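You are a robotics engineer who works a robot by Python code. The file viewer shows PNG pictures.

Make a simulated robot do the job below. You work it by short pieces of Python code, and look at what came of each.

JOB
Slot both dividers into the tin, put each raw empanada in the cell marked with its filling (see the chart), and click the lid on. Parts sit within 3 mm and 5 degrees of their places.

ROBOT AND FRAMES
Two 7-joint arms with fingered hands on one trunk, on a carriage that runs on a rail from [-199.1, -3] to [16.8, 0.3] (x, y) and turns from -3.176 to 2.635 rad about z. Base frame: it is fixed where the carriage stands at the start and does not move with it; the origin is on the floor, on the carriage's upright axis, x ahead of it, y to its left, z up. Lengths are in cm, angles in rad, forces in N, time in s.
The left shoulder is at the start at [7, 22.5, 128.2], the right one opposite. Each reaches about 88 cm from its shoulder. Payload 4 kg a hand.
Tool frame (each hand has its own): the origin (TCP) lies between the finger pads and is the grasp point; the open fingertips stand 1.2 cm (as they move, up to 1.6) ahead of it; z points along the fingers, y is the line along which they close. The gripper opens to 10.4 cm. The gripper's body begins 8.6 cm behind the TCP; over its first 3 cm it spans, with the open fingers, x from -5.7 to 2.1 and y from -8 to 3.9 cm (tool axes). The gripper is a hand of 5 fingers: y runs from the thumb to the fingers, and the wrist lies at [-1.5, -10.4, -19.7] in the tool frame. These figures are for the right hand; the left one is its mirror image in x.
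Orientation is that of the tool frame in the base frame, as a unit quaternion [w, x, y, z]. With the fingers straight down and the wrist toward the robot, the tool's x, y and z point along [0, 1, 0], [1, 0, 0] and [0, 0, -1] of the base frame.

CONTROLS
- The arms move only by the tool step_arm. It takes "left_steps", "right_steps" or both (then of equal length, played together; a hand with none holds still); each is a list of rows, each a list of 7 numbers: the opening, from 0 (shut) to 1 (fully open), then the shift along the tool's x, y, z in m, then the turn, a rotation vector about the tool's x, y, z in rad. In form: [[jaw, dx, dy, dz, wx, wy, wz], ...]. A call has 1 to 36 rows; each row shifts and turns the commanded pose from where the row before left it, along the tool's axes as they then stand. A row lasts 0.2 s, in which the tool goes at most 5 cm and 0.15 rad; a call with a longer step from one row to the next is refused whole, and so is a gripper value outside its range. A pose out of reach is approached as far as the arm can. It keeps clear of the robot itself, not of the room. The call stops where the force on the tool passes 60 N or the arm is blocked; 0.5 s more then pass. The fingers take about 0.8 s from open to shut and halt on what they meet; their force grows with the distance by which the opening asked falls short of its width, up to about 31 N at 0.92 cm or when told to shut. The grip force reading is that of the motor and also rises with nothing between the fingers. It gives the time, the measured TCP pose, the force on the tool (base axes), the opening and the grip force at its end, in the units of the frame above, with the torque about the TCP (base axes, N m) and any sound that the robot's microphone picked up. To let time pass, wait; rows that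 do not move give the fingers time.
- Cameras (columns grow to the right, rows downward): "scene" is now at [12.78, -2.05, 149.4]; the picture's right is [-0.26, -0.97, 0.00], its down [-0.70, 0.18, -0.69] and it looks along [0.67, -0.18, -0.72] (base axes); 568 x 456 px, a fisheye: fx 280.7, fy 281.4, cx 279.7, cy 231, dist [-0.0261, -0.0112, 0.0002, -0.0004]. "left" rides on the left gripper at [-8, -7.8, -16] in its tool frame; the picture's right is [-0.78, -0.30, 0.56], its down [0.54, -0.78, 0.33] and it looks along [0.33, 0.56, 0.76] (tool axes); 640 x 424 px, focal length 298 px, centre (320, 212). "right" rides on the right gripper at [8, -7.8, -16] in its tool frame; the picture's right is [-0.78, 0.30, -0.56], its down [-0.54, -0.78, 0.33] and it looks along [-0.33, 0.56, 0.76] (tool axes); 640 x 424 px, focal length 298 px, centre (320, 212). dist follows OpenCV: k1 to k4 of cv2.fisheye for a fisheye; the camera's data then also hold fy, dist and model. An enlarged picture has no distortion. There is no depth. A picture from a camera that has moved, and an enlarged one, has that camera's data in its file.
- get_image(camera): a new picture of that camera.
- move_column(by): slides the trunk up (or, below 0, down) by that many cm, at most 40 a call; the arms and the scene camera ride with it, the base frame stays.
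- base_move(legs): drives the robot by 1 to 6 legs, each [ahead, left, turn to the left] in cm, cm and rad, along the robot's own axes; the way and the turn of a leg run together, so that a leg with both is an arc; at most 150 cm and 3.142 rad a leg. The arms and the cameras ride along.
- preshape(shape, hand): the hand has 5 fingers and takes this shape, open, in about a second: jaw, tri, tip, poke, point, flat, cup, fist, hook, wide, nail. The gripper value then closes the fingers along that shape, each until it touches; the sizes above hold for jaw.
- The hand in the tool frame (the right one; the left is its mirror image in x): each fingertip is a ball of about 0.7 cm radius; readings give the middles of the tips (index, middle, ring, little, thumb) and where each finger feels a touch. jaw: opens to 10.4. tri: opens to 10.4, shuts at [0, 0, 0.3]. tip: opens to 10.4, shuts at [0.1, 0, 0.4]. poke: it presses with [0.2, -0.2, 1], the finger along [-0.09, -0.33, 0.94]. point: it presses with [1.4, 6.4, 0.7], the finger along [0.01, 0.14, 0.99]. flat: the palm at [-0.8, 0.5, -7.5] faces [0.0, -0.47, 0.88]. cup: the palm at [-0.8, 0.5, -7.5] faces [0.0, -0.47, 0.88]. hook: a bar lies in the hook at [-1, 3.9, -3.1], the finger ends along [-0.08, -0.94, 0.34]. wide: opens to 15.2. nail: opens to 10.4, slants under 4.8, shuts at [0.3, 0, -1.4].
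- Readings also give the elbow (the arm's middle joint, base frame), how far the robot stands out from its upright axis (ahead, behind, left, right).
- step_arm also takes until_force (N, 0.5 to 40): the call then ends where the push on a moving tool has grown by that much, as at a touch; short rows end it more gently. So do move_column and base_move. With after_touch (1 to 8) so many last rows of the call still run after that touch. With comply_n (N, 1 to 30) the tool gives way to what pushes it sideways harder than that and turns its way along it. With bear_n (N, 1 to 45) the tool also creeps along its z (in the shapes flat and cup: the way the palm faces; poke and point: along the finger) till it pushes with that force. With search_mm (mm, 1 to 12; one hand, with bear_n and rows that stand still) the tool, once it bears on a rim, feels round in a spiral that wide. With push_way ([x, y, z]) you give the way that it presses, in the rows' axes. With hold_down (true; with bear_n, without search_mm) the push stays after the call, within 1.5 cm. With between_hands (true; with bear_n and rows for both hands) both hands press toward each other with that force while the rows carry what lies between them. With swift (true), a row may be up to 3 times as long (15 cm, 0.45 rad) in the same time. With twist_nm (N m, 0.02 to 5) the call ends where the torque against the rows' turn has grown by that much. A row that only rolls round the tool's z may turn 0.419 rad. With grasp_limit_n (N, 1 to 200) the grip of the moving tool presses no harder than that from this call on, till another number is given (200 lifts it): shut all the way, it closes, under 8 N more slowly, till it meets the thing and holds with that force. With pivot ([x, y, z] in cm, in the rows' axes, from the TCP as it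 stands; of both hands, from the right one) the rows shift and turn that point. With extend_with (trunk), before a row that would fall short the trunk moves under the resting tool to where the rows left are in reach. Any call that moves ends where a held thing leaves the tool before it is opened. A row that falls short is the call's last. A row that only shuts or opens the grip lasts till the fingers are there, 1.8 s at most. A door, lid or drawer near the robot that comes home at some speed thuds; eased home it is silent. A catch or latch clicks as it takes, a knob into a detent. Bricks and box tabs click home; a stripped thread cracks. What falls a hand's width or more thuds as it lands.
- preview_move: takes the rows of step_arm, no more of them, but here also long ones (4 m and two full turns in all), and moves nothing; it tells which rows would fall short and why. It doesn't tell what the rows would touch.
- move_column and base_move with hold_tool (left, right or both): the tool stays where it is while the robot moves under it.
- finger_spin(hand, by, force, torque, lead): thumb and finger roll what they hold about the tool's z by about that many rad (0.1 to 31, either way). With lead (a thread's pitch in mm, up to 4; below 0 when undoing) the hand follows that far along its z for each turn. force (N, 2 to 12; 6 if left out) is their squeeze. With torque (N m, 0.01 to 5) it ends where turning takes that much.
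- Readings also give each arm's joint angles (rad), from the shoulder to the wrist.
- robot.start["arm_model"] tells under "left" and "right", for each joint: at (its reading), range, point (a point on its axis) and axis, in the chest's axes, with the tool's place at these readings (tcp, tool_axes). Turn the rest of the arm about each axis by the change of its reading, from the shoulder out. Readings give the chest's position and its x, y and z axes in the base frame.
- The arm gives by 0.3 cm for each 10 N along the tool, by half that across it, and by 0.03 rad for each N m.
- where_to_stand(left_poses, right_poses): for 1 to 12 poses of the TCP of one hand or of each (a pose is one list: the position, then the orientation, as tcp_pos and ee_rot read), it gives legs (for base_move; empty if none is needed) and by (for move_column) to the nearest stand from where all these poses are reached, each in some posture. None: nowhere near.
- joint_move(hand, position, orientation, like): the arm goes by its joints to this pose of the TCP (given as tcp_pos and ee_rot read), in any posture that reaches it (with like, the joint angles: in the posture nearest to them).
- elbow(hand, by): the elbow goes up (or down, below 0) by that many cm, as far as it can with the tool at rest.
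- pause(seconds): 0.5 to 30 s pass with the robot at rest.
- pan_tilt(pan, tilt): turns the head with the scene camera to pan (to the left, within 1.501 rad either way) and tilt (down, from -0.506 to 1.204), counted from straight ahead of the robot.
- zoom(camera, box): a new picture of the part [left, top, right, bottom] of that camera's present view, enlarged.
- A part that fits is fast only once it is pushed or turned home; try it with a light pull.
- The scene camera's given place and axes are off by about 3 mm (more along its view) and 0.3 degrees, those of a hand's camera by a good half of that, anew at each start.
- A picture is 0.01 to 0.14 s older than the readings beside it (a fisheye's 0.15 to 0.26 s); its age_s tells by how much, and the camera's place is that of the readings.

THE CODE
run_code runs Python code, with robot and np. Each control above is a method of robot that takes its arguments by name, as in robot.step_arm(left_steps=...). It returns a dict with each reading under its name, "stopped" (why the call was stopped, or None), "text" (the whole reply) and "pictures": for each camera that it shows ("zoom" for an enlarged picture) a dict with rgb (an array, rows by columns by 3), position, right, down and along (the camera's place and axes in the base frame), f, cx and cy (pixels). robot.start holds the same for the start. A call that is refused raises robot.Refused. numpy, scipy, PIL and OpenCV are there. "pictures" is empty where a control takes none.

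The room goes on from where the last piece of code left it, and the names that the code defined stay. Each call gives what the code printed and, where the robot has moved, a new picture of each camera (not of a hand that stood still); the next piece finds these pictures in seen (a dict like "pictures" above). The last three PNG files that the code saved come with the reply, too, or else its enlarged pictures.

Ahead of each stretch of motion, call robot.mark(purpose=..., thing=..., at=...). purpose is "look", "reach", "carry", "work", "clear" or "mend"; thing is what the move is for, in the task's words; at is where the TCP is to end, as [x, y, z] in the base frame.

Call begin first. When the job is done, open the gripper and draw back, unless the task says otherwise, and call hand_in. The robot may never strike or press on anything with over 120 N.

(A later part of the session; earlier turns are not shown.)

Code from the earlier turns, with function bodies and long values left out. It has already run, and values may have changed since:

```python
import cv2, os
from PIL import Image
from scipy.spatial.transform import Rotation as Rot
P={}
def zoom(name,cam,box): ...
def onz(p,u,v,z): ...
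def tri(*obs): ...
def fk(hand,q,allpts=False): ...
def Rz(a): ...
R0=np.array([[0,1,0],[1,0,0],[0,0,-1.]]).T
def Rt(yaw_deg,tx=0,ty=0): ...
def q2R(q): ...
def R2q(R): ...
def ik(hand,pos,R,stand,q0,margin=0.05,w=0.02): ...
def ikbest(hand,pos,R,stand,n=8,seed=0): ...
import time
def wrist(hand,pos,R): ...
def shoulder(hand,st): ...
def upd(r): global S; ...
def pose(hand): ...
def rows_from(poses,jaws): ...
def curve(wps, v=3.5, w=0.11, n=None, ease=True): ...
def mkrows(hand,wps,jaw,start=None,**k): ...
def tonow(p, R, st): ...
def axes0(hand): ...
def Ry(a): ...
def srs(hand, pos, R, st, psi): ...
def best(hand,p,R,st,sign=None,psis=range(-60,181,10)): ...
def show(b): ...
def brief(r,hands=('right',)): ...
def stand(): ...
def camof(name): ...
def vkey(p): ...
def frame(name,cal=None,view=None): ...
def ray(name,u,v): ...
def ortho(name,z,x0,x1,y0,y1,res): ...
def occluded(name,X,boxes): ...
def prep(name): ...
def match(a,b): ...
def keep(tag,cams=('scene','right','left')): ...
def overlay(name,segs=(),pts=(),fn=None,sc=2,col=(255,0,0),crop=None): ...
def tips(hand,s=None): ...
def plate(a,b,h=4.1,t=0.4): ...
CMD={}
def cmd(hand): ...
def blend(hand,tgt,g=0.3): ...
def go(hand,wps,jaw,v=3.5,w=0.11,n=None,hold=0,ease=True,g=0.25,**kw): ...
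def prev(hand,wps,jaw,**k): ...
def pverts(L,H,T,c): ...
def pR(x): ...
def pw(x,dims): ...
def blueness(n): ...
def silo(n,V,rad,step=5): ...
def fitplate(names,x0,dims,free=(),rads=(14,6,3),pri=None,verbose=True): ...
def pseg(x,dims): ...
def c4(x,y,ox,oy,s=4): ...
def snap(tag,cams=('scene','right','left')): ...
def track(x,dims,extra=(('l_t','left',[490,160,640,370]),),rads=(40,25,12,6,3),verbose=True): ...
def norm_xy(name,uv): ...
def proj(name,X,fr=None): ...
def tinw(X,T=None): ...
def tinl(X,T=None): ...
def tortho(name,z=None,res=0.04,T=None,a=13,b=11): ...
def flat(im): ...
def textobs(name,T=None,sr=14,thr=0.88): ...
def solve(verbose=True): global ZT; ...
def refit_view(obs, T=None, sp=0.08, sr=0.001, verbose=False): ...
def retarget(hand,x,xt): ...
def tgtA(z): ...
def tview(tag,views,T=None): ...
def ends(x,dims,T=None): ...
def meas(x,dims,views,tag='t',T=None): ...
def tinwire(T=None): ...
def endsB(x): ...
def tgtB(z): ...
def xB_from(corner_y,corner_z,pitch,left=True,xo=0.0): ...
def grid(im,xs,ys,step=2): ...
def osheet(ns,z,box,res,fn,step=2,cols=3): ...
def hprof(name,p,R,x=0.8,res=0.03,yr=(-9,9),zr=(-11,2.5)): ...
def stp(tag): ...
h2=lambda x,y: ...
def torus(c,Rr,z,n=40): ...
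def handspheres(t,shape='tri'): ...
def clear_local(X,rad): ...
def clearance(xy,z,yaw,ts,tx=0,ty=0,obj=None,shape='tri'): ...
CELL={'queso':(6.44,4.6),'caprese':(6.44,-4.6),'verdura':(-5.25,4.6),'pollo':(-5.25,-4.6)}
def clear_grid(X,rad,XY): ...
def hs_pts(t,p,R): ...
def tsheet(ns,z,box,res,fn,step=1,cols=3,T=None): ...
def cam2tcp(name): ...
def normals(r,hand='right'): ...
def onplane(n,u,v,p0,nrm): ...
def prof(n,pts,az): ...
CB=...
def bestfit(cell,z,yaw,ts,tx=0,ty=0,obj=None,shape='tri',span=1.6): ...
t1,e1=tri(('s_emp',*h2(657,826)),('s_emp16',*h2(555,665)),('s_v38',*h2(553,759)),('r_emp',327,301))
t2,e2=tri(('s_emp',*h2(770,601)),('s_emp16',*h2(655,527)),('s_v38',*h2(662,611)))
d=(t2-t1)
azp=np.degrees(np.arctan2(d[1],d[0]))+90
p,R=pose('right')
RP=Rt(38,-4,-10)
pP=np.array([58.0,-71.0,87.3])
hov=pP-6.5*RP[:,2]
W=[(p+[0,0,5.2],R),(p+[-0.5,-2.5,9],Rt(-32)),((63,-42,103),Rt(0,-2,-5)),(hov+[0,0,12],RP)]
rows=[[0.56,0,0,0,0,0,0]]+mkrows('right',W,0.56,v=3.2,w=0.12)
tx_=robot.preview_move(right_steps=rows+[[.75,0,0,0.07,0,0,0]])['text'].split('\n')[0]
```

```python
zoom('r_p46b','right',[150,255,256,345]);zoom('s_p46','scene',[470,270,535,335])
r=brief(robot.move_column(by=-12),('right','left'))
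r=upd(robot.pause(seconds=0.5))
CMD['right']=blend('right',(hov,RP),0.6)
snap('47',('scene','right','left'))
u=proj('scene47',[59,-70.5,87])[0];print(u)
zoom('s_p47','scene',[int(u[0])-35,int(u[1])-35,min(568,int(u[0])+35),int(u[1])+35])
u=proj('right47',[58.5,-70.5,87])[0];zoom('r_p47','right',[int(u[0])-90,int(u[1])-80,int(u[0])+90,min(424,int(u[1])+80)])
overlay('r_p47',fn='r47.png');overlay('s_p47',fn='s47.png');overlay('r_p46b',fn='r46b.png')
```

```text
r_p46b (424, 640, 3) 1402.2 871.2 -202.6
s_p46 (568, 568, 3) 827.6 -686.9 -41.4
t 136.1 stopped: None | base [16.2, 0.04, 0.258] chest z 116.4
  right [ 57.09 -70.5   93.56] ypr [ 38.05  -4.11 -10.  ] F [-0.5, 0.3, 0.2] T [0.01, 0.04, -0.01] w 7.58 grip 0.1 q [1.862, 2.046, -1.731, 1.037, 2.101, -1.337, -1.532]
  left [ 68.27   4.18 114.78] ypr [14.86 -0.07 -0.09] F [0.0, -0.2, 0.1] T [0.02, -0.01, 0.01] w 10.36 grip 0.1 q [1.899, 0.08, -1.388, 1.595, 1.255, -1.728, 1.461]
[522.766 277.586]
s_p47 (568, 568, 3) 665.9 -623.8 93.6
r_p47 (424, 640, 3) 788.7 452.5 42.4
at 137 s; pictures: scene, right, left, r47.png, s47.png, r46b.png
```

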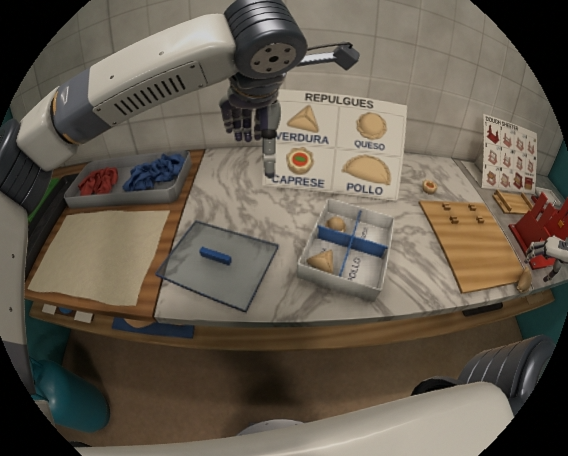

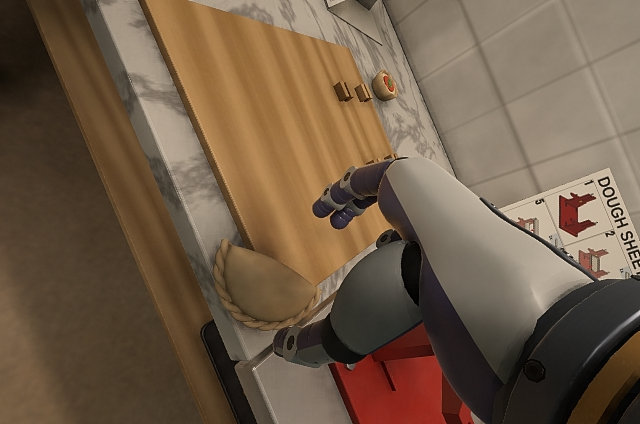

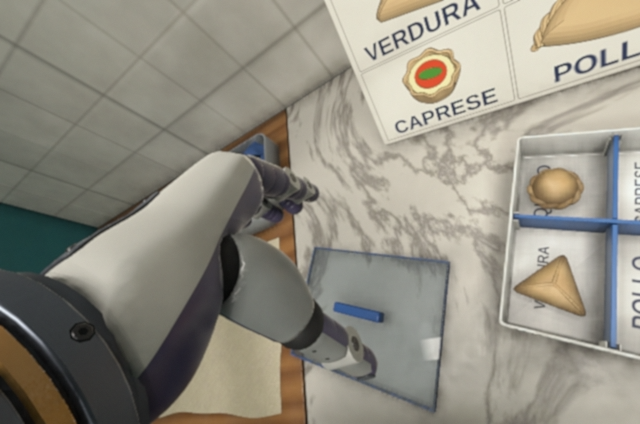

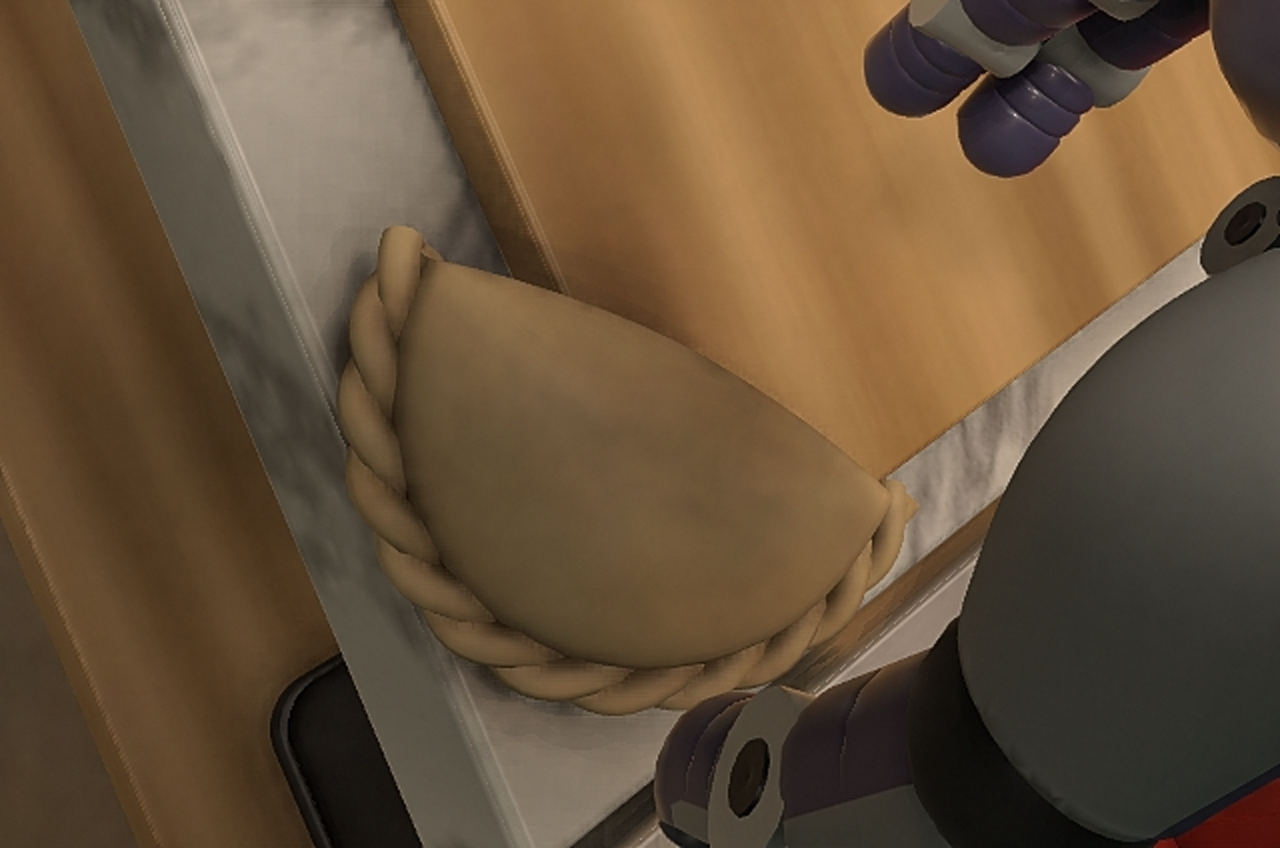

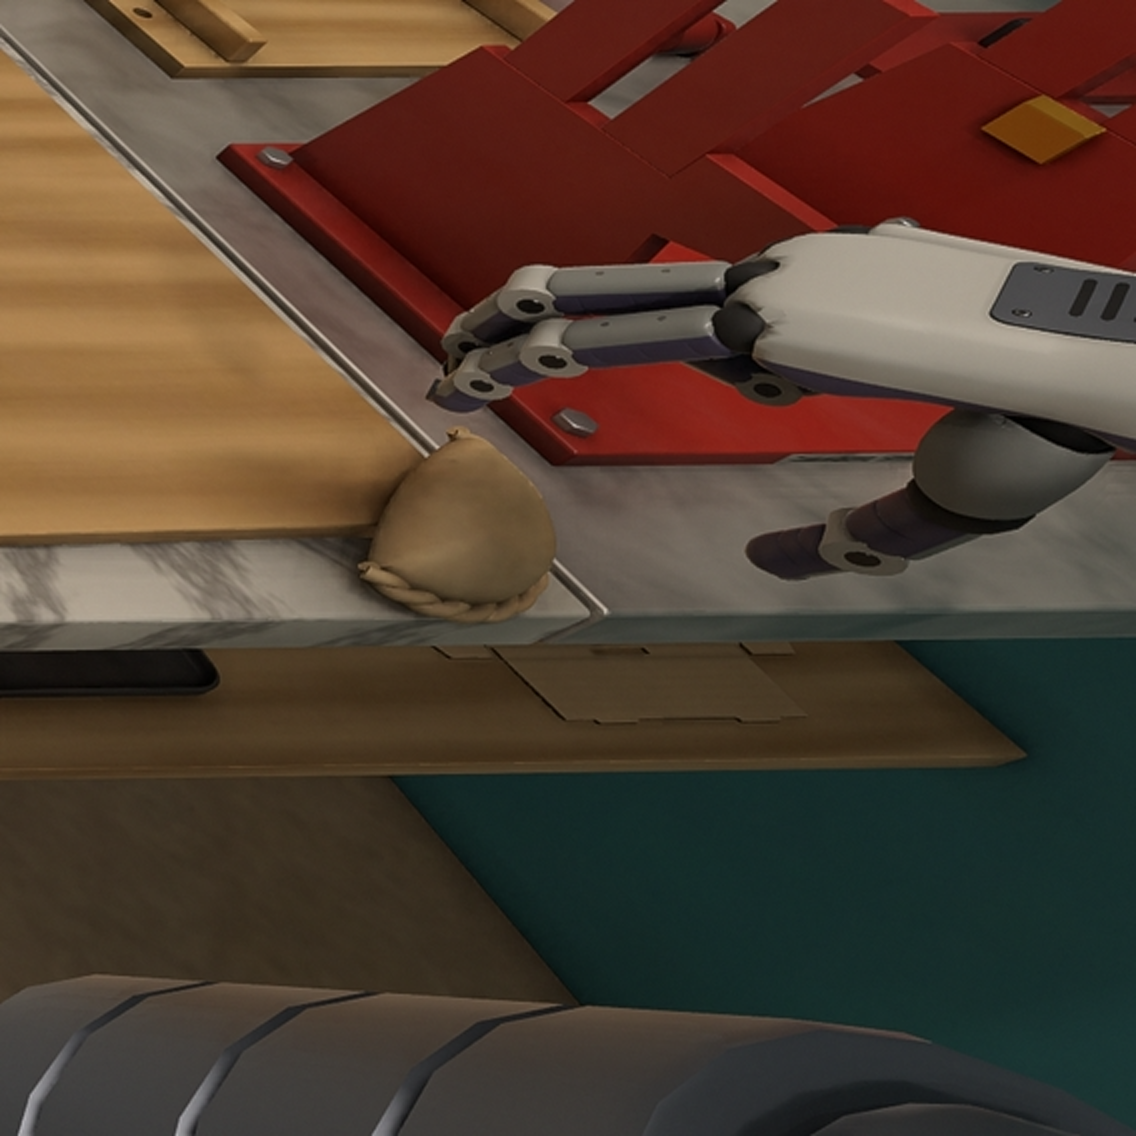

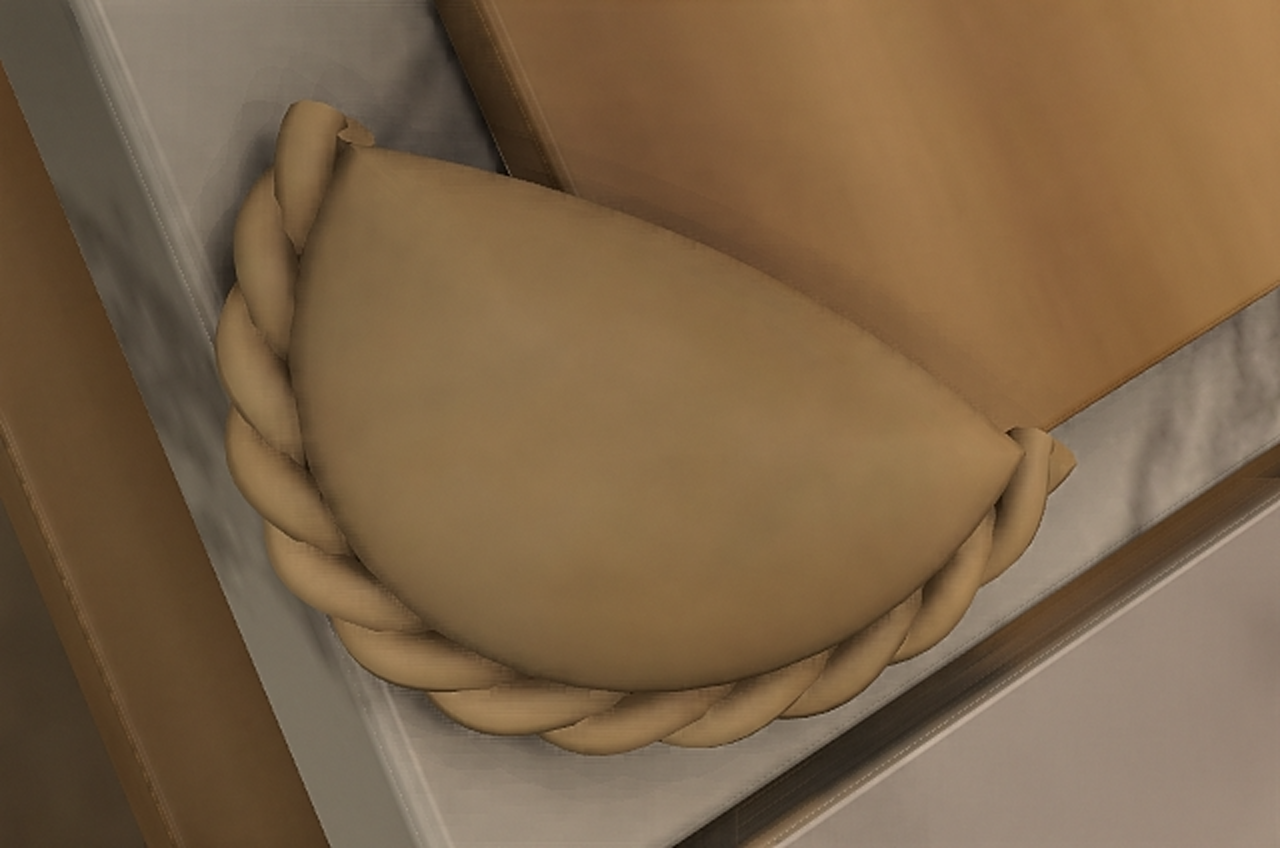

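```python
t1,e1=tri(('r_p47',*h2(402,230)),('r_p46b',*h2(312,104)),('s_emp',*h2(657,824)),('s_p47',*h2(364,568)));print(t1,e1)
t2,e2=tri(('r_p47',*h2(895,483)),('r_p46b',*h2(1028,430)),('s_p47',*h2(458,431)),('s_emp',*h2(772,597)));print(t2,e2,np.linalg.norm(t2-t1))
A_=[(302,255),(288,362),(305,468),(355,560),(437,632),(520,675),(622,692),(728,686),(830,650),(920,590),(995,510)]
B_=[(398,342),(393,425),(408,502),(441,567),(497,623),(565,657),(635,667),(705,663),(768,643),(826,598),(872,540)]
J=[]
for a,b in zip(A_,B_):
    X,e=tri(('r_p46b',*h2(*a)),('r_p47',*h2(*b)));J.append(X);print(X,e[0].round(3))
J=np.array(J);U_,s_,V_=np.linalg.svd(J-J.mean(0));nP=V_[2]*np.sign(V_[2,2]);print('normal',nP,s_)
print('counter edge',onz('r_p47',*h2(175,20),85.1),onz('r_p47',*h2(520,840),85.1),'board',onz('r_p47',*h2(440,10),86.33),onz('r_p47',*h2(562,288),86.33),onz('r_p47',*h2(890,475),86.33))
```

```text
[ 56.337 -66.156  86.405] [0.117 0.127 0.089 0.126]
[ 61.757 -72.992  88.467] [0.106 0.145 0.127 0.118] 8.963938926214574
[ 55.616 -67.669  86.215] 0.073
[ 55.072 -68.707  86.222] 0.1
[ 54.81  -69.798  86.303] 0.08
[ 55.009 -70.909  86.099] 0.041
[ 55.513 -72.031  86.065] 0.046
[ 55.794 -72.757  86.961] 0.059
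[ 56.62  -73.411  87.217] 0.036
[ 57.616 -73.916  87.436] 0.033
[ 58.791 -74.192  87.519] 0.074
[ 59.874 -74.051  87.902] 0.063
[ 60.955 -73.629  88.218] 0.06
normal [-0.272  0.081  0.959] [9.502 3.795 0.661]
counter edge [ 54.861 -62.123  85.1  ] [ 55.096 -75.224  85.1  ] board [ 58.347 -63.148  86.33 ] [ 58.525 -67.97   86.33 ] [ 63.664 -73.527  86.33 ]
at 137 s; pictures: none, as the robot has not moved
```

```python
pts=np.vstack([J[[0,1,2,5,6,7,8,9,10]],t1-[0,0,.1],t2-[0,0,.1],t1-[0,0,.1],t2-[0,0,.1]]);U_,s_,V_=np.linalg.svd(pts-pts.mean(0));nP=V_[2]*np.sign(V_[2,2])
dP=t2-t1;dP-=nP*(dP@nP);dP/=np.linalg.norm(dP);yP=np.cross(nP,dP);cP=(t1+t2)/2;cP-=nP*((cP-pts.mean(0))@nP)
RPo=np.array([-dP,yP,-nP]).T;print(nP,dP,yP,cP,np.linalg.det(RPo),Rot.from_matrix(RPo@R0.T).as_euler('ZYX',degrees=True))
def fsheet(ns,c,R,z,box,res,fn,cols=3):
    ims=[]
    for n,zz in zip(ns,np.broadcast_to(z,len(ns))):
        xs=np.arange(box[1],box[0],-res);ys=np.arange(box[3],box[2],-res)
        X=np.stack(np.broadcast_arrays(ys[None,:],xs[:,None],zz),-1).reshape(-1,3)@R.T+c
        uv=proj(n,X).reshape(len(xs),len(ys),2).astype(np.float32)
        im=cv2.remap(P[n]['rgb'],uv[...,0],uv[...,1],cv2.INTER_CUBIC);im=grid(np.clip(im*1.3,0,255).astype(np.uint8),xs,ys,1)
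        o,_=frame(n);d=R.T@(c-o);cv2.putText(im,n+str((d/np.linalg.norm(d)).round(2)),(20,im.shape[0]-8),0,0.5,(0,255,0),1);ims.append(im)
    while len(ims)%cols: ims.append(ims[0]*0)
    Image.fromarray(np.vstack([np.hstack(ims[i:i+cols]) for i in range(0,len(ims),cols)])).save(fn)
fsheet(['r_p47','r_p46b','s_emp','s_p47','s_v38','right38'],cP,RPo,0.2,(-6.5,2.5,-6,6),0.02,'p47.png')
```

```text
[-0.233  0.102  0.967] [ 0.606 -0.763  0.226] [0.761 0.638 0.116] [ 59.077 -69.587  87.312] 1.0000000000000004 [ 39.999  -6.671 -13.172]
at 137 s; pictures: p47.png
```

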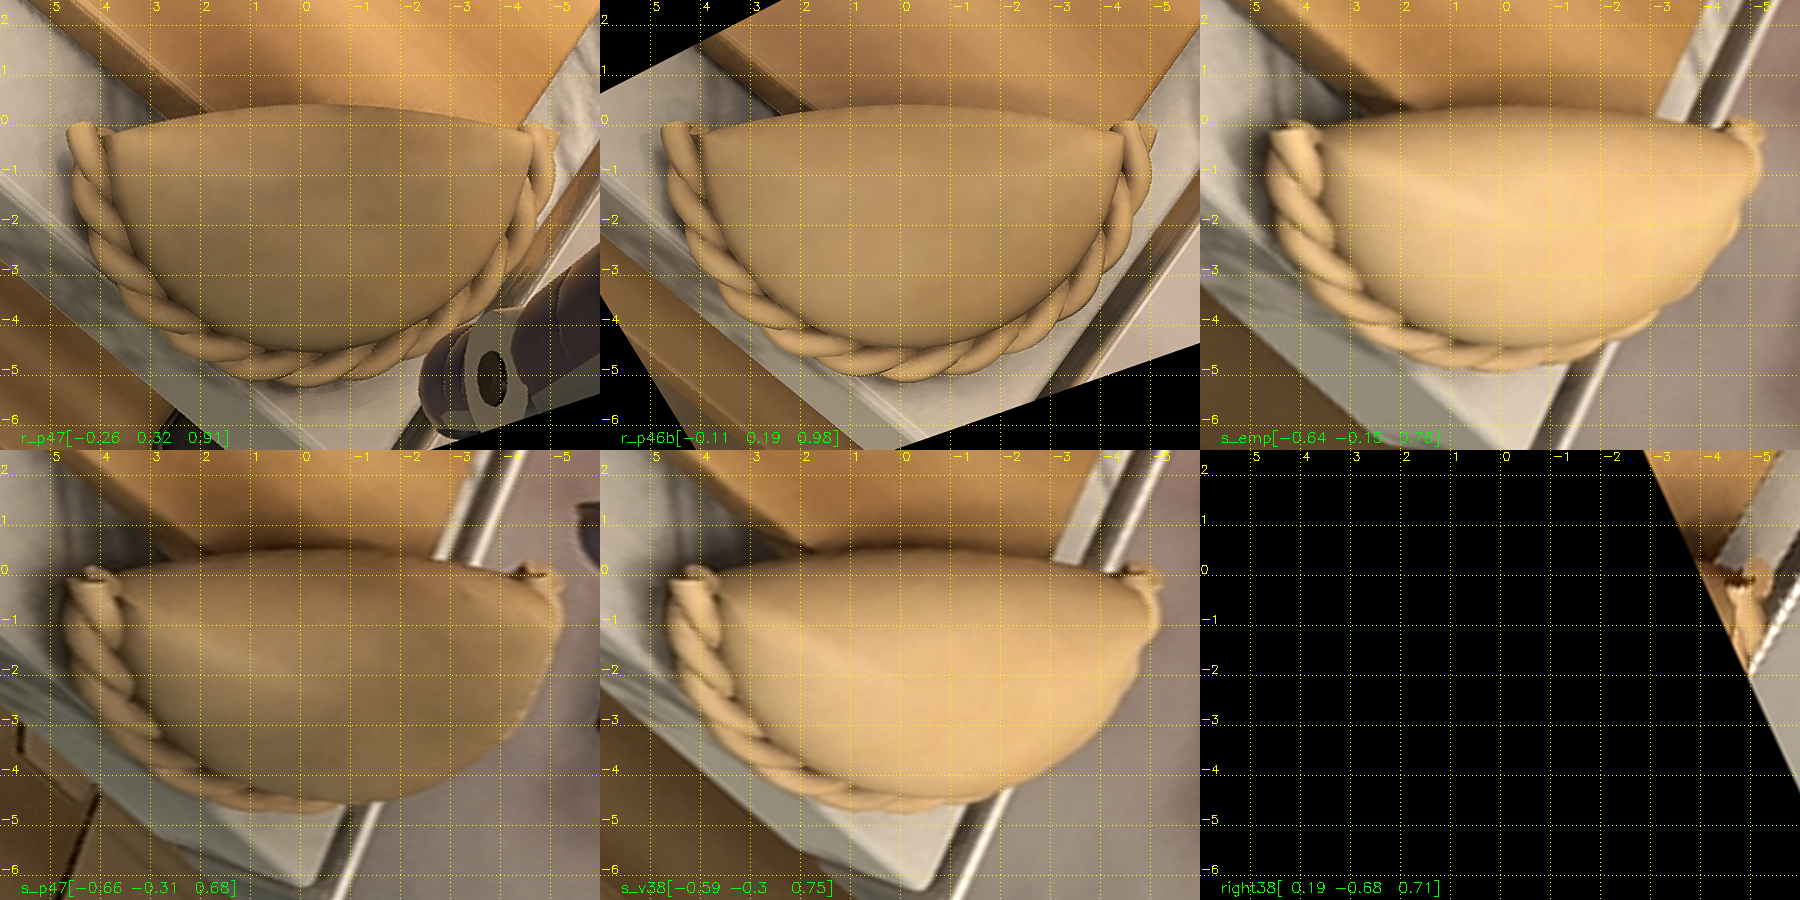

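```python
a_=np.radians(np.linspace(0,180,25))
outl=np.r_[np.c_[4.85*np.cos(a_),-5.0*np.sin(a_)],[(3,.12),(1.5,.3),(0,.37),(-1.5,.3),(-3,.12)]]   # chord at y=0
def pobj(ox,rot=0):
    o=outl-[ox,-2.32];c,s=np.cos(np.radians(rot)),np.sin(np.radians(rot));o=o@np.array([[c,s],[-s,c]]);return np.c_[o,np.full(len(o),0.6)]
t=time.time()
for z in (86.95,88.2,89.0):
    out=[]
    for ox in (-1.2,-0.6,0,0.6,1.2):
        for yaw in (30,35,40,45,50,55,60,90,120,125,130,135,140,145):
            c,xy=bestfit('pollo',z,yaw,(3.5,),obj=pobj(ox));out.append((round(c,2),ox,yaw,xy.round(2).tolist()))
    out.sort(reverse=True);print(z,out[:6],[o for o in out if o[2]==90 and o[1]==0])
print(time.time()-t)
```

```text
86.95 [(np.float64(0.03), 0.6, 40, [-6.92, -5.0]), (np.float64(0.01), 0.6, 45, [-7.12, -4.93]), (np.float64(0.0), 1.2, 40, [-6.98, -4.6]), (np.float64(-0.01), 1.2, 45, [-7.12, -4.8]), (np.float64(-0.06), 0, 35, [-6.78, -5.47]), (np.float64(-0.07), 1.2, 35, [-6.78, -4.47])] [(np.float64(-0.11), 0, 90, [-6.72, -6.4])]
88.2 [(np.float64(0.09), 1.2, 45, [-7.12, -4.73]), (np.float64(0.04), 1.2, 40, [-6.98, -4.6]), (np.float64(0.03), 0.6, 40, [-6.98, -5.0]), (np.float64(0.03), -0.6, 140, [-6.12, -5.0]), (np.float64(0.02), 0.6, 45, [-7.12, -4.93]), (np.float64(-0.06), 0, 35, [-6.85, -5.47])] [(np.float64(-0.11), 0, 90, [-6.72, -6.4])]
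89.0 [(np.float64(0.14), 1.2, 45, [-7.12, -4.67]), (np.float64(0.07), 0.6, 45, [-7.12, -4.93]), (np.float64(0.04), 1.2, 40, [-7.05, -4.6]), (np.float64(0.03), 0.6, 40, [-7.05, -5.0]), (np.float64(0.03), -0.6, 140, [-6.12, -5.0]), (np.float64(0.01), 1.2, 50, [-7.12, -4.73])] [(np.float64(-0.11), 0, 90, [-6.72, -6.4])]
4.214892148971558
at 137 s; pictures: none, as the robot has not moved
```

```python
F_=cP+RPo@np.array([0.85,0.95,-0.05]);T_=cP+RPo@np.array([0.85,-5.52,0.6]);print(F_,T_)
yv=(F_-T_)/np.linalg.norm(F_-T_);xv=RPo[:,0]-yv*(RPo[:,0]@yv);xv/=np.linalg.norm(xv)
RP=np.array([xv,yv,np.cross(xv,yv)]).T@Rot.from_rotvec([-0.018,0,0]).as_matrix()
RP=RP@Rot.from_rotvec([0,np.radians(2),0]).as_matrix()
pP=(F_+T_)/2-0.34*RP[:,2];print(pP,Rot.from_matrix(RP@R0.T).as_euler('ZYX',degrees=True))
print(handspheres(3.3)[[0,21,84],:3]@RP.T+pP)
W=[(pP-3.5*RP[:,2],RP),(pP-1.6*RP[:,2],RP)]
prev('right',W+[(pP,RP)],0.72)
robot.mark(purpose='reach',thing='pollo empanada',at=list(map(float,pP)))
r=go('right',W,(0.75,0.70),v=1.5,w=0.06,hold=1,until_force=3)
zoom('r_p48','right',[190,170,400,380])
pc,Rc=cam2tcp('r_p48');print(pc,W[-1][0])
ol=np.c_[outl[:25],0.2-0.11*outl[:25,1]]
overlay('r_p48',[ol@RPo.T+cP],[list(t+1.6*RP[:,2])+[.62] for t in tips('right')[[0,1,4]]],fn='r48.png')
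```

```text
[ 59.273 -68.327  87.278] [ 54.502 -72.524  85.898]
[ 56.785 -70.426  86.913] [ 41.58  -13.257 -11.446]
[[ 58.79  -67.645  87.105]
 [ 54.391 -72.622  85.875]
 [ 59.832 -68.942  87.452]]
5 every row is in reach
t 139.3 stopped: None | base [16.2, 0.04, 0.258] chest z 116.39
  right [ 56.28 -70.26  88.32] ypr [ 41.43 -13.29 -11.5 ] F [0.5, -0.4, 0.4] T [0.0, 0.02, -0.02] w 7.25 grip 0.0 q [2.094, 2.073, -1.957, 0.876, 2.234, -1.377, -1.782]
   ["right joints allow a turn about the tool's z of: [1.222, -0.698]"]
r_p48 (424, 640, 3) 600.9 370.5 84.8
[ 56.243 -70.313  88.183] [ 56.306 -70.427  88.439]
at 139 s; pictures: scene, right, r48.png
```

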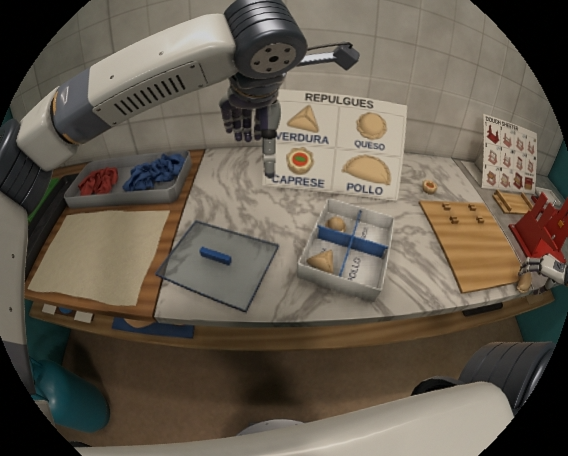

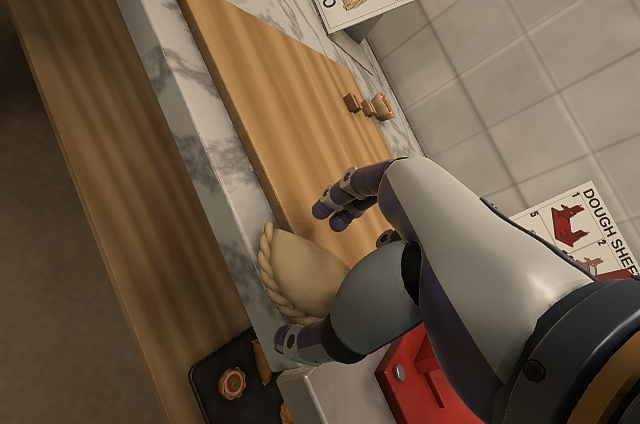

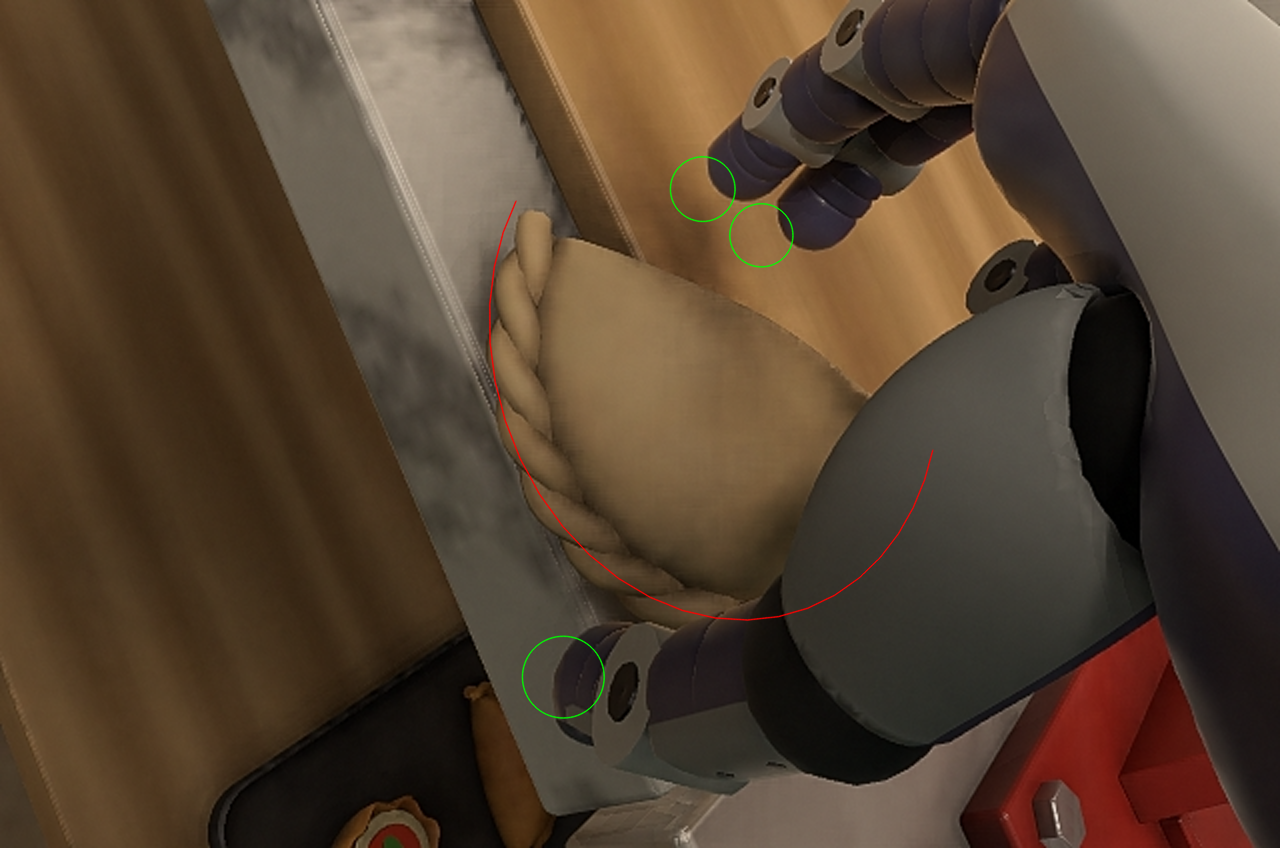

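```python
import inspect
print(pP, RP, cmd('right'), pose('right'))
```

```text
[ 56.785 -70.426  86.913] [[-0.616  0.728  0.3  ]
 [ 0.763  0.646  0.001]
 [-0.193  0.229 -0.954]] (array([ 56.299, -70.385,  88.409]), array([[-0.616,  0.728,  0.3  ],
       [ 0.764,  0.645,  0.   ],
       [-0.193,  0.229, -0.954]])) (array([ 56.28, -70.26,  88.32]), array([[-0.614,  0.73 ,  0.301],
       [ 0.765,  0.644, -0.   ],
       [-0.194,  0.23 , -0.954]]))
at 139 s; pictures: none, as the robot has not moved
```

```python
snap('50',('scene','right'))
print(outl.round(2).tolist()); print(cP,RPo)
W=pobj(0.85)@RP.T+pP
overlay('right50',[W],fn='a.png',sc=2)
Image.fromarray(P['scene50']['rgb']).resize((1136,912)).save('b.png')
print(CELL,CB)
```

```text
[[4.85, -0.0], [4.81, -0.65], [4.68, -1.29], [4.48, -1.91], [4.2, -2.5], [3.85, -3.04], [3.43, -3.54], [2.95, -3.97], [2.43, -4.33], [1.86, -4.62], [1.26, -4.83], [0.63, -4.96], [0.0, -5.0], [-0.63, -4.96], [-1.26, -4.83], [-1.86, -4.62], [-2.42, -4.33], [-2.95, -3.97], [-3.43, -3.54], [-3.85, -3.04], [-4.2, -2.5], [-4.48, -1.91], [-4.68, -1.29], [-4.81, -0.65], [-4.85, -0.0], [3.0, 0.12], [1.5, 0.3], [0.0, 0.37], [-1.5, 0.3], [-3.0, 0.12]]
[ 59.077 -69.587  87.312] [[-0.606  0.761  0.233]
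 [ 0.763  0.638 -0.102]
 [-0.226  0.116 -0.967]]
{'queso': (6.44, 4.6), 'caprese': (6.44, -4.6), 'verdura': (-5.25, 4.6), 'pollo': (-5.25, -4.6)} {'queso': (1.41, 11.47, 0.22, 8.97), 'caprese': (1.41, 11.47, -8.97, -0.22), 'verdura': (-11.47, 0.97, 0.22, 8.97), 'pollo': (-11.47, 0.97, -8.97, -0.22)}
at 139 s; pictures: a.png, b.png
```

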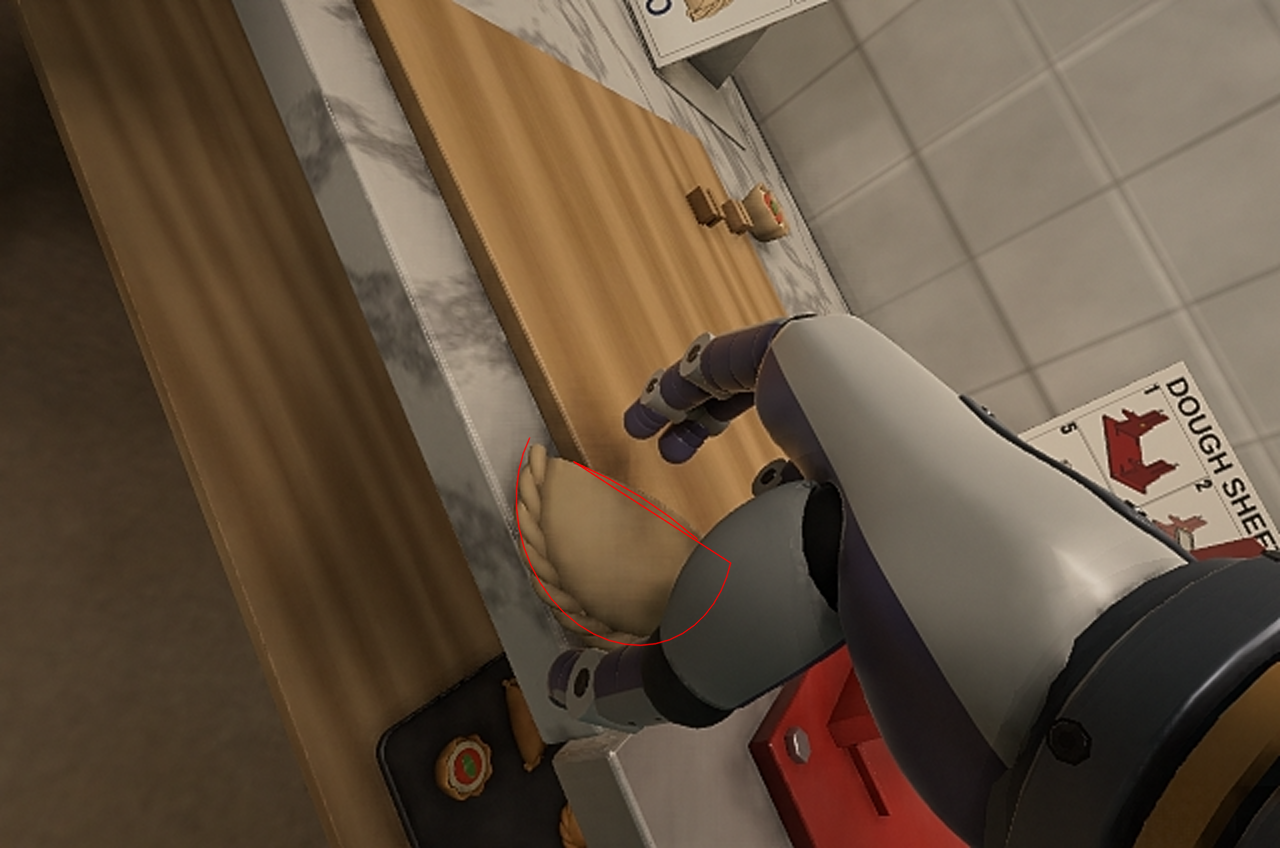

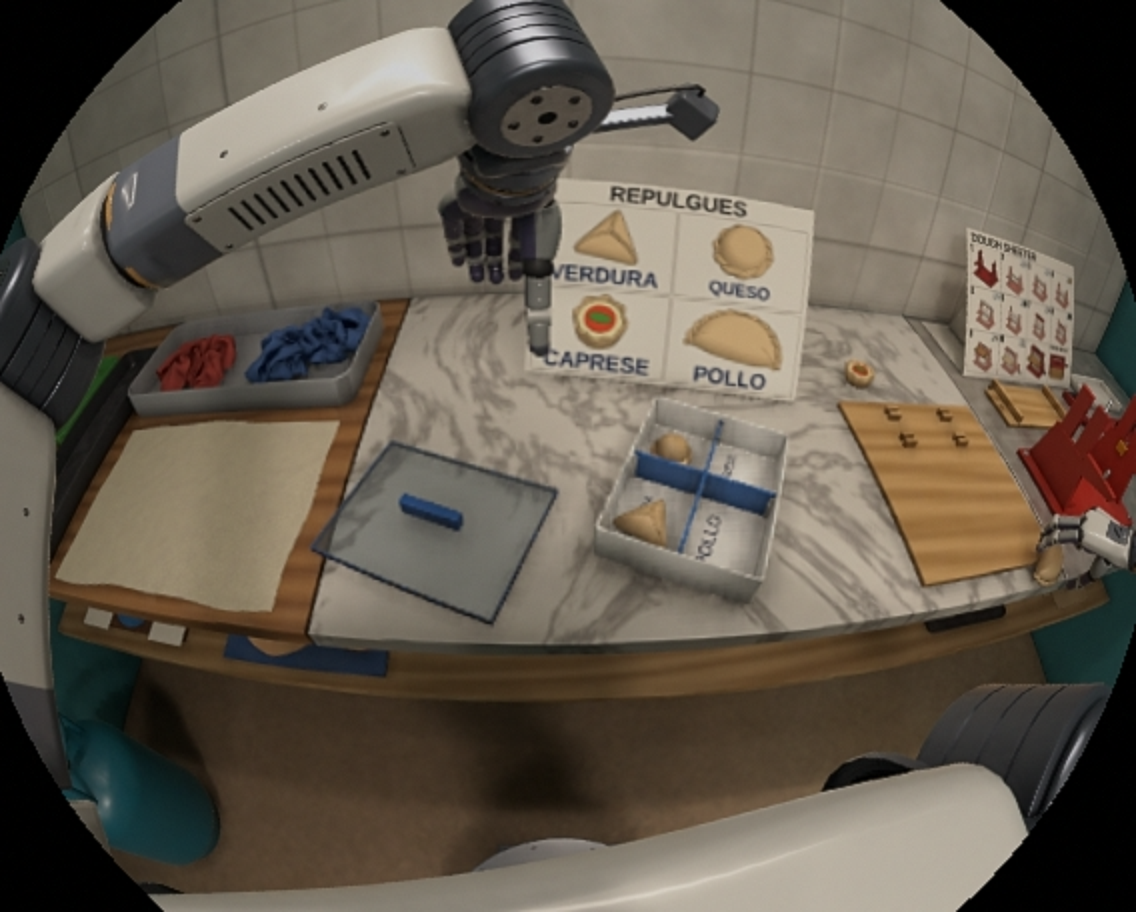

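```python
robot.mark(purpose='reach',thing='pollo empanada',at=pP.round(1).tolist())
r=go('right',[(pP+[0,-0.03,0.06],RP)],0.70,v=0.6,n=3,until_force=3,grasp_limit_n=5)
print(r['right_fingertips']); normals(r)
```

```text
t 140.3 stopped: None | base [16.2, 0.04, 0.258] chest z 116.39
  right [ 56.84 -70.49  87.03] ypr [ 41.43 -13.39 -11.45] F [-0.5, 0.4, 0.4] T [-0.02, 0.0, -0.01] w 7.23 grip 0.1 q [2.147, 2.056, -2.019, 0.831, 2.241, -1.37, -1.813]
   ["right joints allow a turn about the tool's z of: [1.222, -0.524]"]
[[0.73, 4.47, 0.37], [-0.81, 4.38, 0.44], [-2.52, -0.72, -5.62], [-3.68, -0.78, -6.15], [-0.03, -4.48, 0.28]]
   no touch
at 140 s; pictures: scene, right
```

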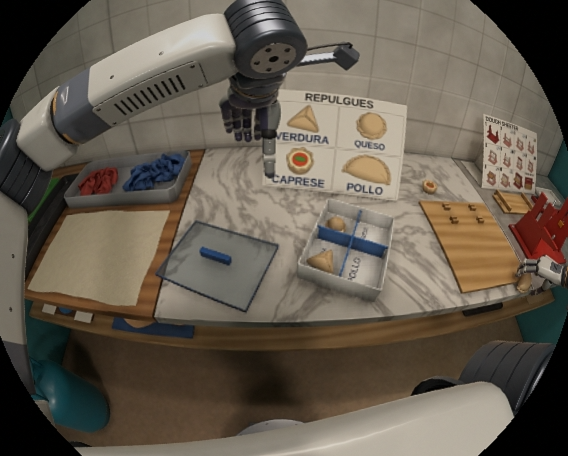

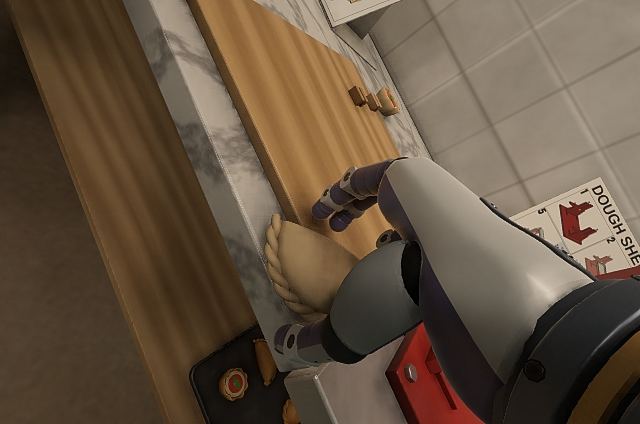

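```python
p,R=pose('right')
print(np.array(r['right_fingertips'])@R.T+p)
for t in (3.4,3.2):
    print(t,(np.array([[0.8,t,0.42],[-0.83,t,0.42],[0,-t-.1,0.28]])@R.T+p).round(2).tolist())
zoom('r_p51','right',[240,170,420,380])
```

```text
[[ 59.763 -67.053  87.571]
 [ 60.665 -68.29   87.781]
 [ 56.168 -72.89   92.708]
 [ 56.677 -73.817  93.424]
 [ 53.675 -73.397  85.731]]
3.4 [[58.96, -67.69, 87.26], [59.96, -68.94, 87.58], [54.37, -72.74, 85.95]]
3.2 [[58.81, -67.82, 87.22], [59.81, -69.06, 87.53], [54.52, -72.61, 86.0]]
r_p51 (424, 640, 3) 600.9 299.8 84.8
at 140 s; pictures: 404_zoom.png
```

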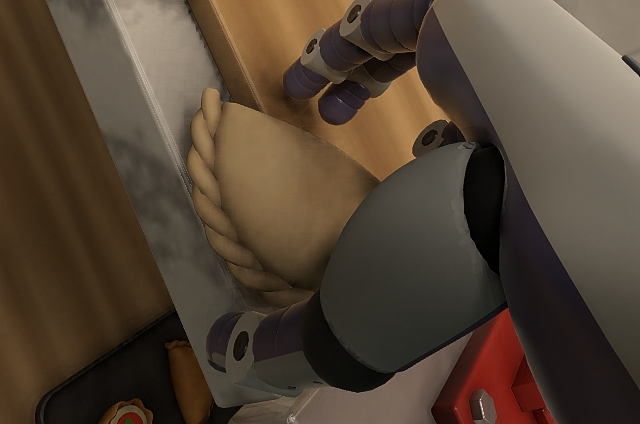

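```python
r=robot.step_arm(right_steps=[[0.0,0,0,0,0,0,0]],grasp_limit_n=5);brief(r)
print(r['right_fingertips']); normals(r)
zoom('r_p52','right',[240,170,420,380]);
```

```text
t 141.9 stopped: None | base [16.2, 0.04, 0.258] chest z 116.39
  right [ 56.81 -70.48  87.08] ypr [ 41.43 -13.29 -11.5 ] F [-0.6, 0.3, 0.1] T [0.0, -0.03, -0.03] w 4.49 grip 4.6 q [2.145, 2.056, -2.018, 0.833, 2.241, -1.37, -1.813]
   ["right joints allow a turn about the tool's z of: [1.222, -0.524]", 'left_mean force: [-0.22, -0.04, -0.02]', 'right_mean force: [-0.16, -0.09, 0.26]', 'right_touch: [[0.81, 2.11, 0.49], [-0.95, 2.38, 0.49], -, -, [-0.05, -2.73, 0.75]]']
[[0.93, 2.87, 0.38], [-0.91, 3.02, 0.39], [-2.52, -0.72, -5.62], [-3.52, -0.78, -6.3], [-0.02, -3.3, 0.34]]
    i tip [0.93, 2.87, 0.38] touch [0.81, 2.11, 0.49] down-angle 8
    m tip [-0.91, 3.02, 0.39] touch [-0.95, 2.38, 0.49] down-angle 9
    t tip [-0.02, -3.3, 0.34] touch [-0.05, -2.73, 0.75] down-angle 36
r_p52 (424, 640, 3) 600.9 299.8 84.8
at 142 s; pictures: scene, right, 406_zoom.png
```

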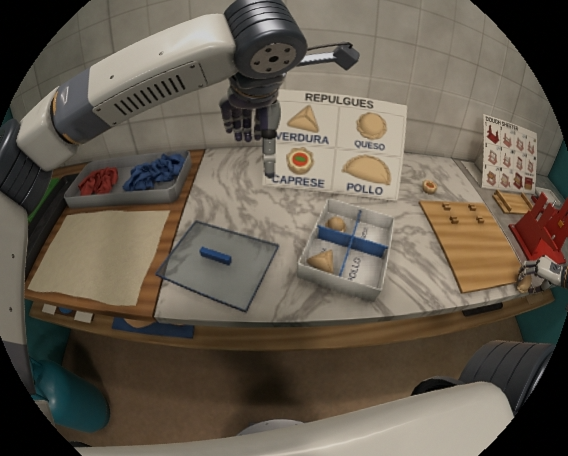

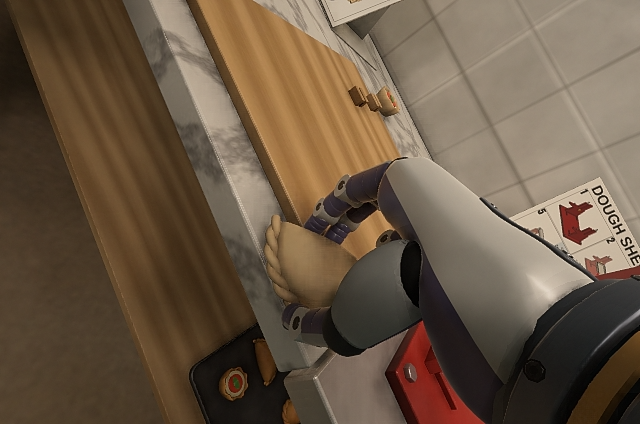

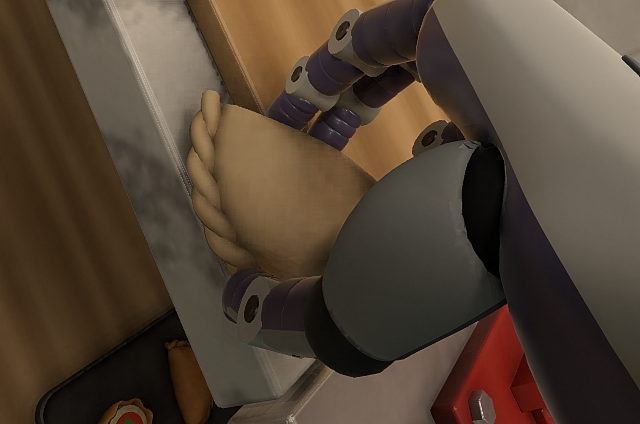

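```python
p0,R0_=cmd('right')
rows=[[0.51,0,0,0,0,0,0],[0.51,0,0,0.0009,-0.0275,0,0],[0.51,0,0,0.0009,-0.0275,0,0],[0.51,0,0,0,0,0,0],[0.0,0,0,0,0,0,0]]
r=robot.step_arm(right_steps=rows,grasp_limit_n=5);brief(r)
CMD['right']=None
print(r['right_fingertips']); normals(r)
p,R=pose('right');print((np.array(r['right_fingertips'])@R.T+p).round(2))
zoom('r_p53','right',[240,170,420,380]);
```

```text
t 144.3 stopped: None | base [16.2, 0.04, 0.258] chest z 116.39
  right [ 56.81 -70.47  86.81] ypr [ 42.22 -16.54 -11.68] F [-1.5, 0.2, 1.7] T [-0.01, 0.03, -0.03] w 4.78 grip 4.9 q [2.206, 2.047, -2.053, 0.759, 2.274, -1.419, -1.868]
   ["right joints allow a turn about the tool's z of: [1.396, -0.349]", 'left_mean force: [0.09, -0.03, 0.06]', 'right_mean force: [-0.49, -0.14, 0.79]', 'right_touch: [[0.82, 2.27, 0.43], [-0.91, 2.36, 0.38], -, -, [-0.17, -3.07, 0.73]]']
[[0.93, 2.87, 0.38], [-0.91, 3.02, 0.39], [-2.51, -0.69, -5.72], [-3.52, -0.78, -6.3], [0.03, -3.39, 0.3]]
    i tip [0.93, 2.87, 0.38] touch [0.82, 2.27, 0.43] down-angle 5
    m tip [-0.91, 3.02, 0.39] touch [-0.91, 2.36, 0.38] down-angle -1
    t tip [0.03, -3.39, 0.3] touch [-0.17, -3.07, 0.73] down-angle 49
[[ 58.41 -67.9   87.09]
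 [ 59.65 -69.21  87.48]
 [ 55.91 -73.05  92.47]
 [ 56.26 -73.9   93.19]
 [ 54.49 -72.62  85.56]]
r_p53 (424, 640, 3) 600.9 299.8 84.8
at 144 s; pictures: scene, right, 409_zoom.png
```

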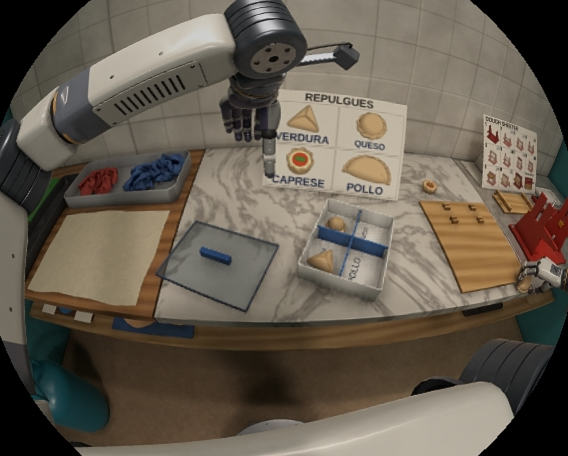

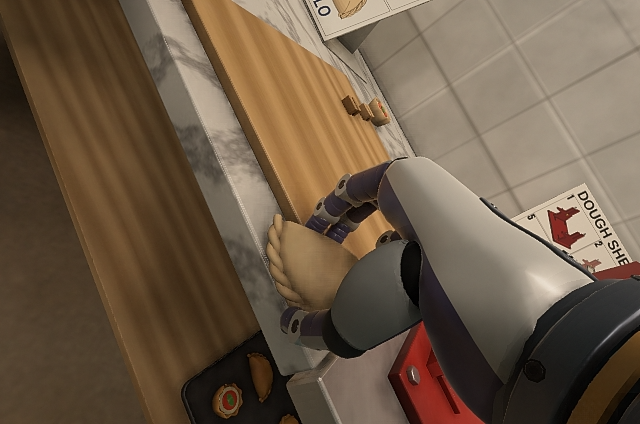

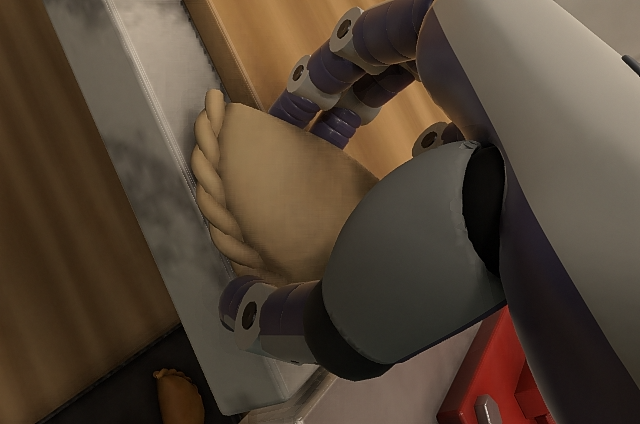

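```python
robot.mark(purpose='carry',thing='pollo empanada to the POLLO cell',at=[65.0,-17.5,86.9])
p,R=pose('right')
ps=[(p,R),(p+[-0.15,0,0.02],R),(p+[-0.27,0,0.1],R),(p+[-0.3,0,0.4],R),(p+[-0.25,0,0.9],R),(p+[-0.25,0,0.9],R)]
r=robot.step_arm(right_steps=rows_from(ps,[0.0]*5),grasp_limit_n=5);brief(r)
CMD['right']=None
print(r['right_fingertips']); normals(r)
p,R=pose('right');print((np.array(r['right_fingertips'])@R.T+p).round(2))
zoom('r_p54','right',[240,170,420,380]);
```

```text
t 145.9 stopped: None | base [16.2, 0.04, 0.258] chest z 116.39
  right [ 56.59 -70.46  87.6 ] ypr [ 42.22 -16.54 -11.68] F [-0.3, 0.2, 1.6] T [-0.04, 0.02, -0.01] w 3.66 grip 5.4 q [2.178, 2.054, -2.014, 0.784, 2.269, -1.424, -1.85]
   ["right joints allow a turn about the tool's z of: [1.396, -0.524]", 'right_touch: [[0.75, 1.67, 0.45], [-0.82, 1.94, 0.51], -, -, [-0.06, -2.39, 0.47]]']
[[0.85, 2.29, 0.33], [-0.8, 2.53, 0.41], [-2.53, -0.45, -6.38], [-3.69, -0.63, -6.9], [-0.03, -2.83, 0.32]]
    i tip [0.85, 2.29, 0.33] touch [0.75, 1.67, 0.45] down-angle 11
    m tip [-0.8, 2.53, 0.41] touch [-0.82, 1.94, 0.51] down-angle 10
    t tip [-0.03, -2.83, 0.32] touch [-0.06, -2.39, 0.47] down-angle 19
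[[ 57.81 -68.32  87.78]
 [ 59.02 -69.43  88.09]
 [ 55.64 -72.92  93.95]
 [ 56.05 -73.94  94.61]
 [ 54.71 -72.29  86.5 ]]
r_p54 (424, 640, 3) 600.9 299.8 84.8
at 146 s; pictures: scene, right, 412_zoom.png
```

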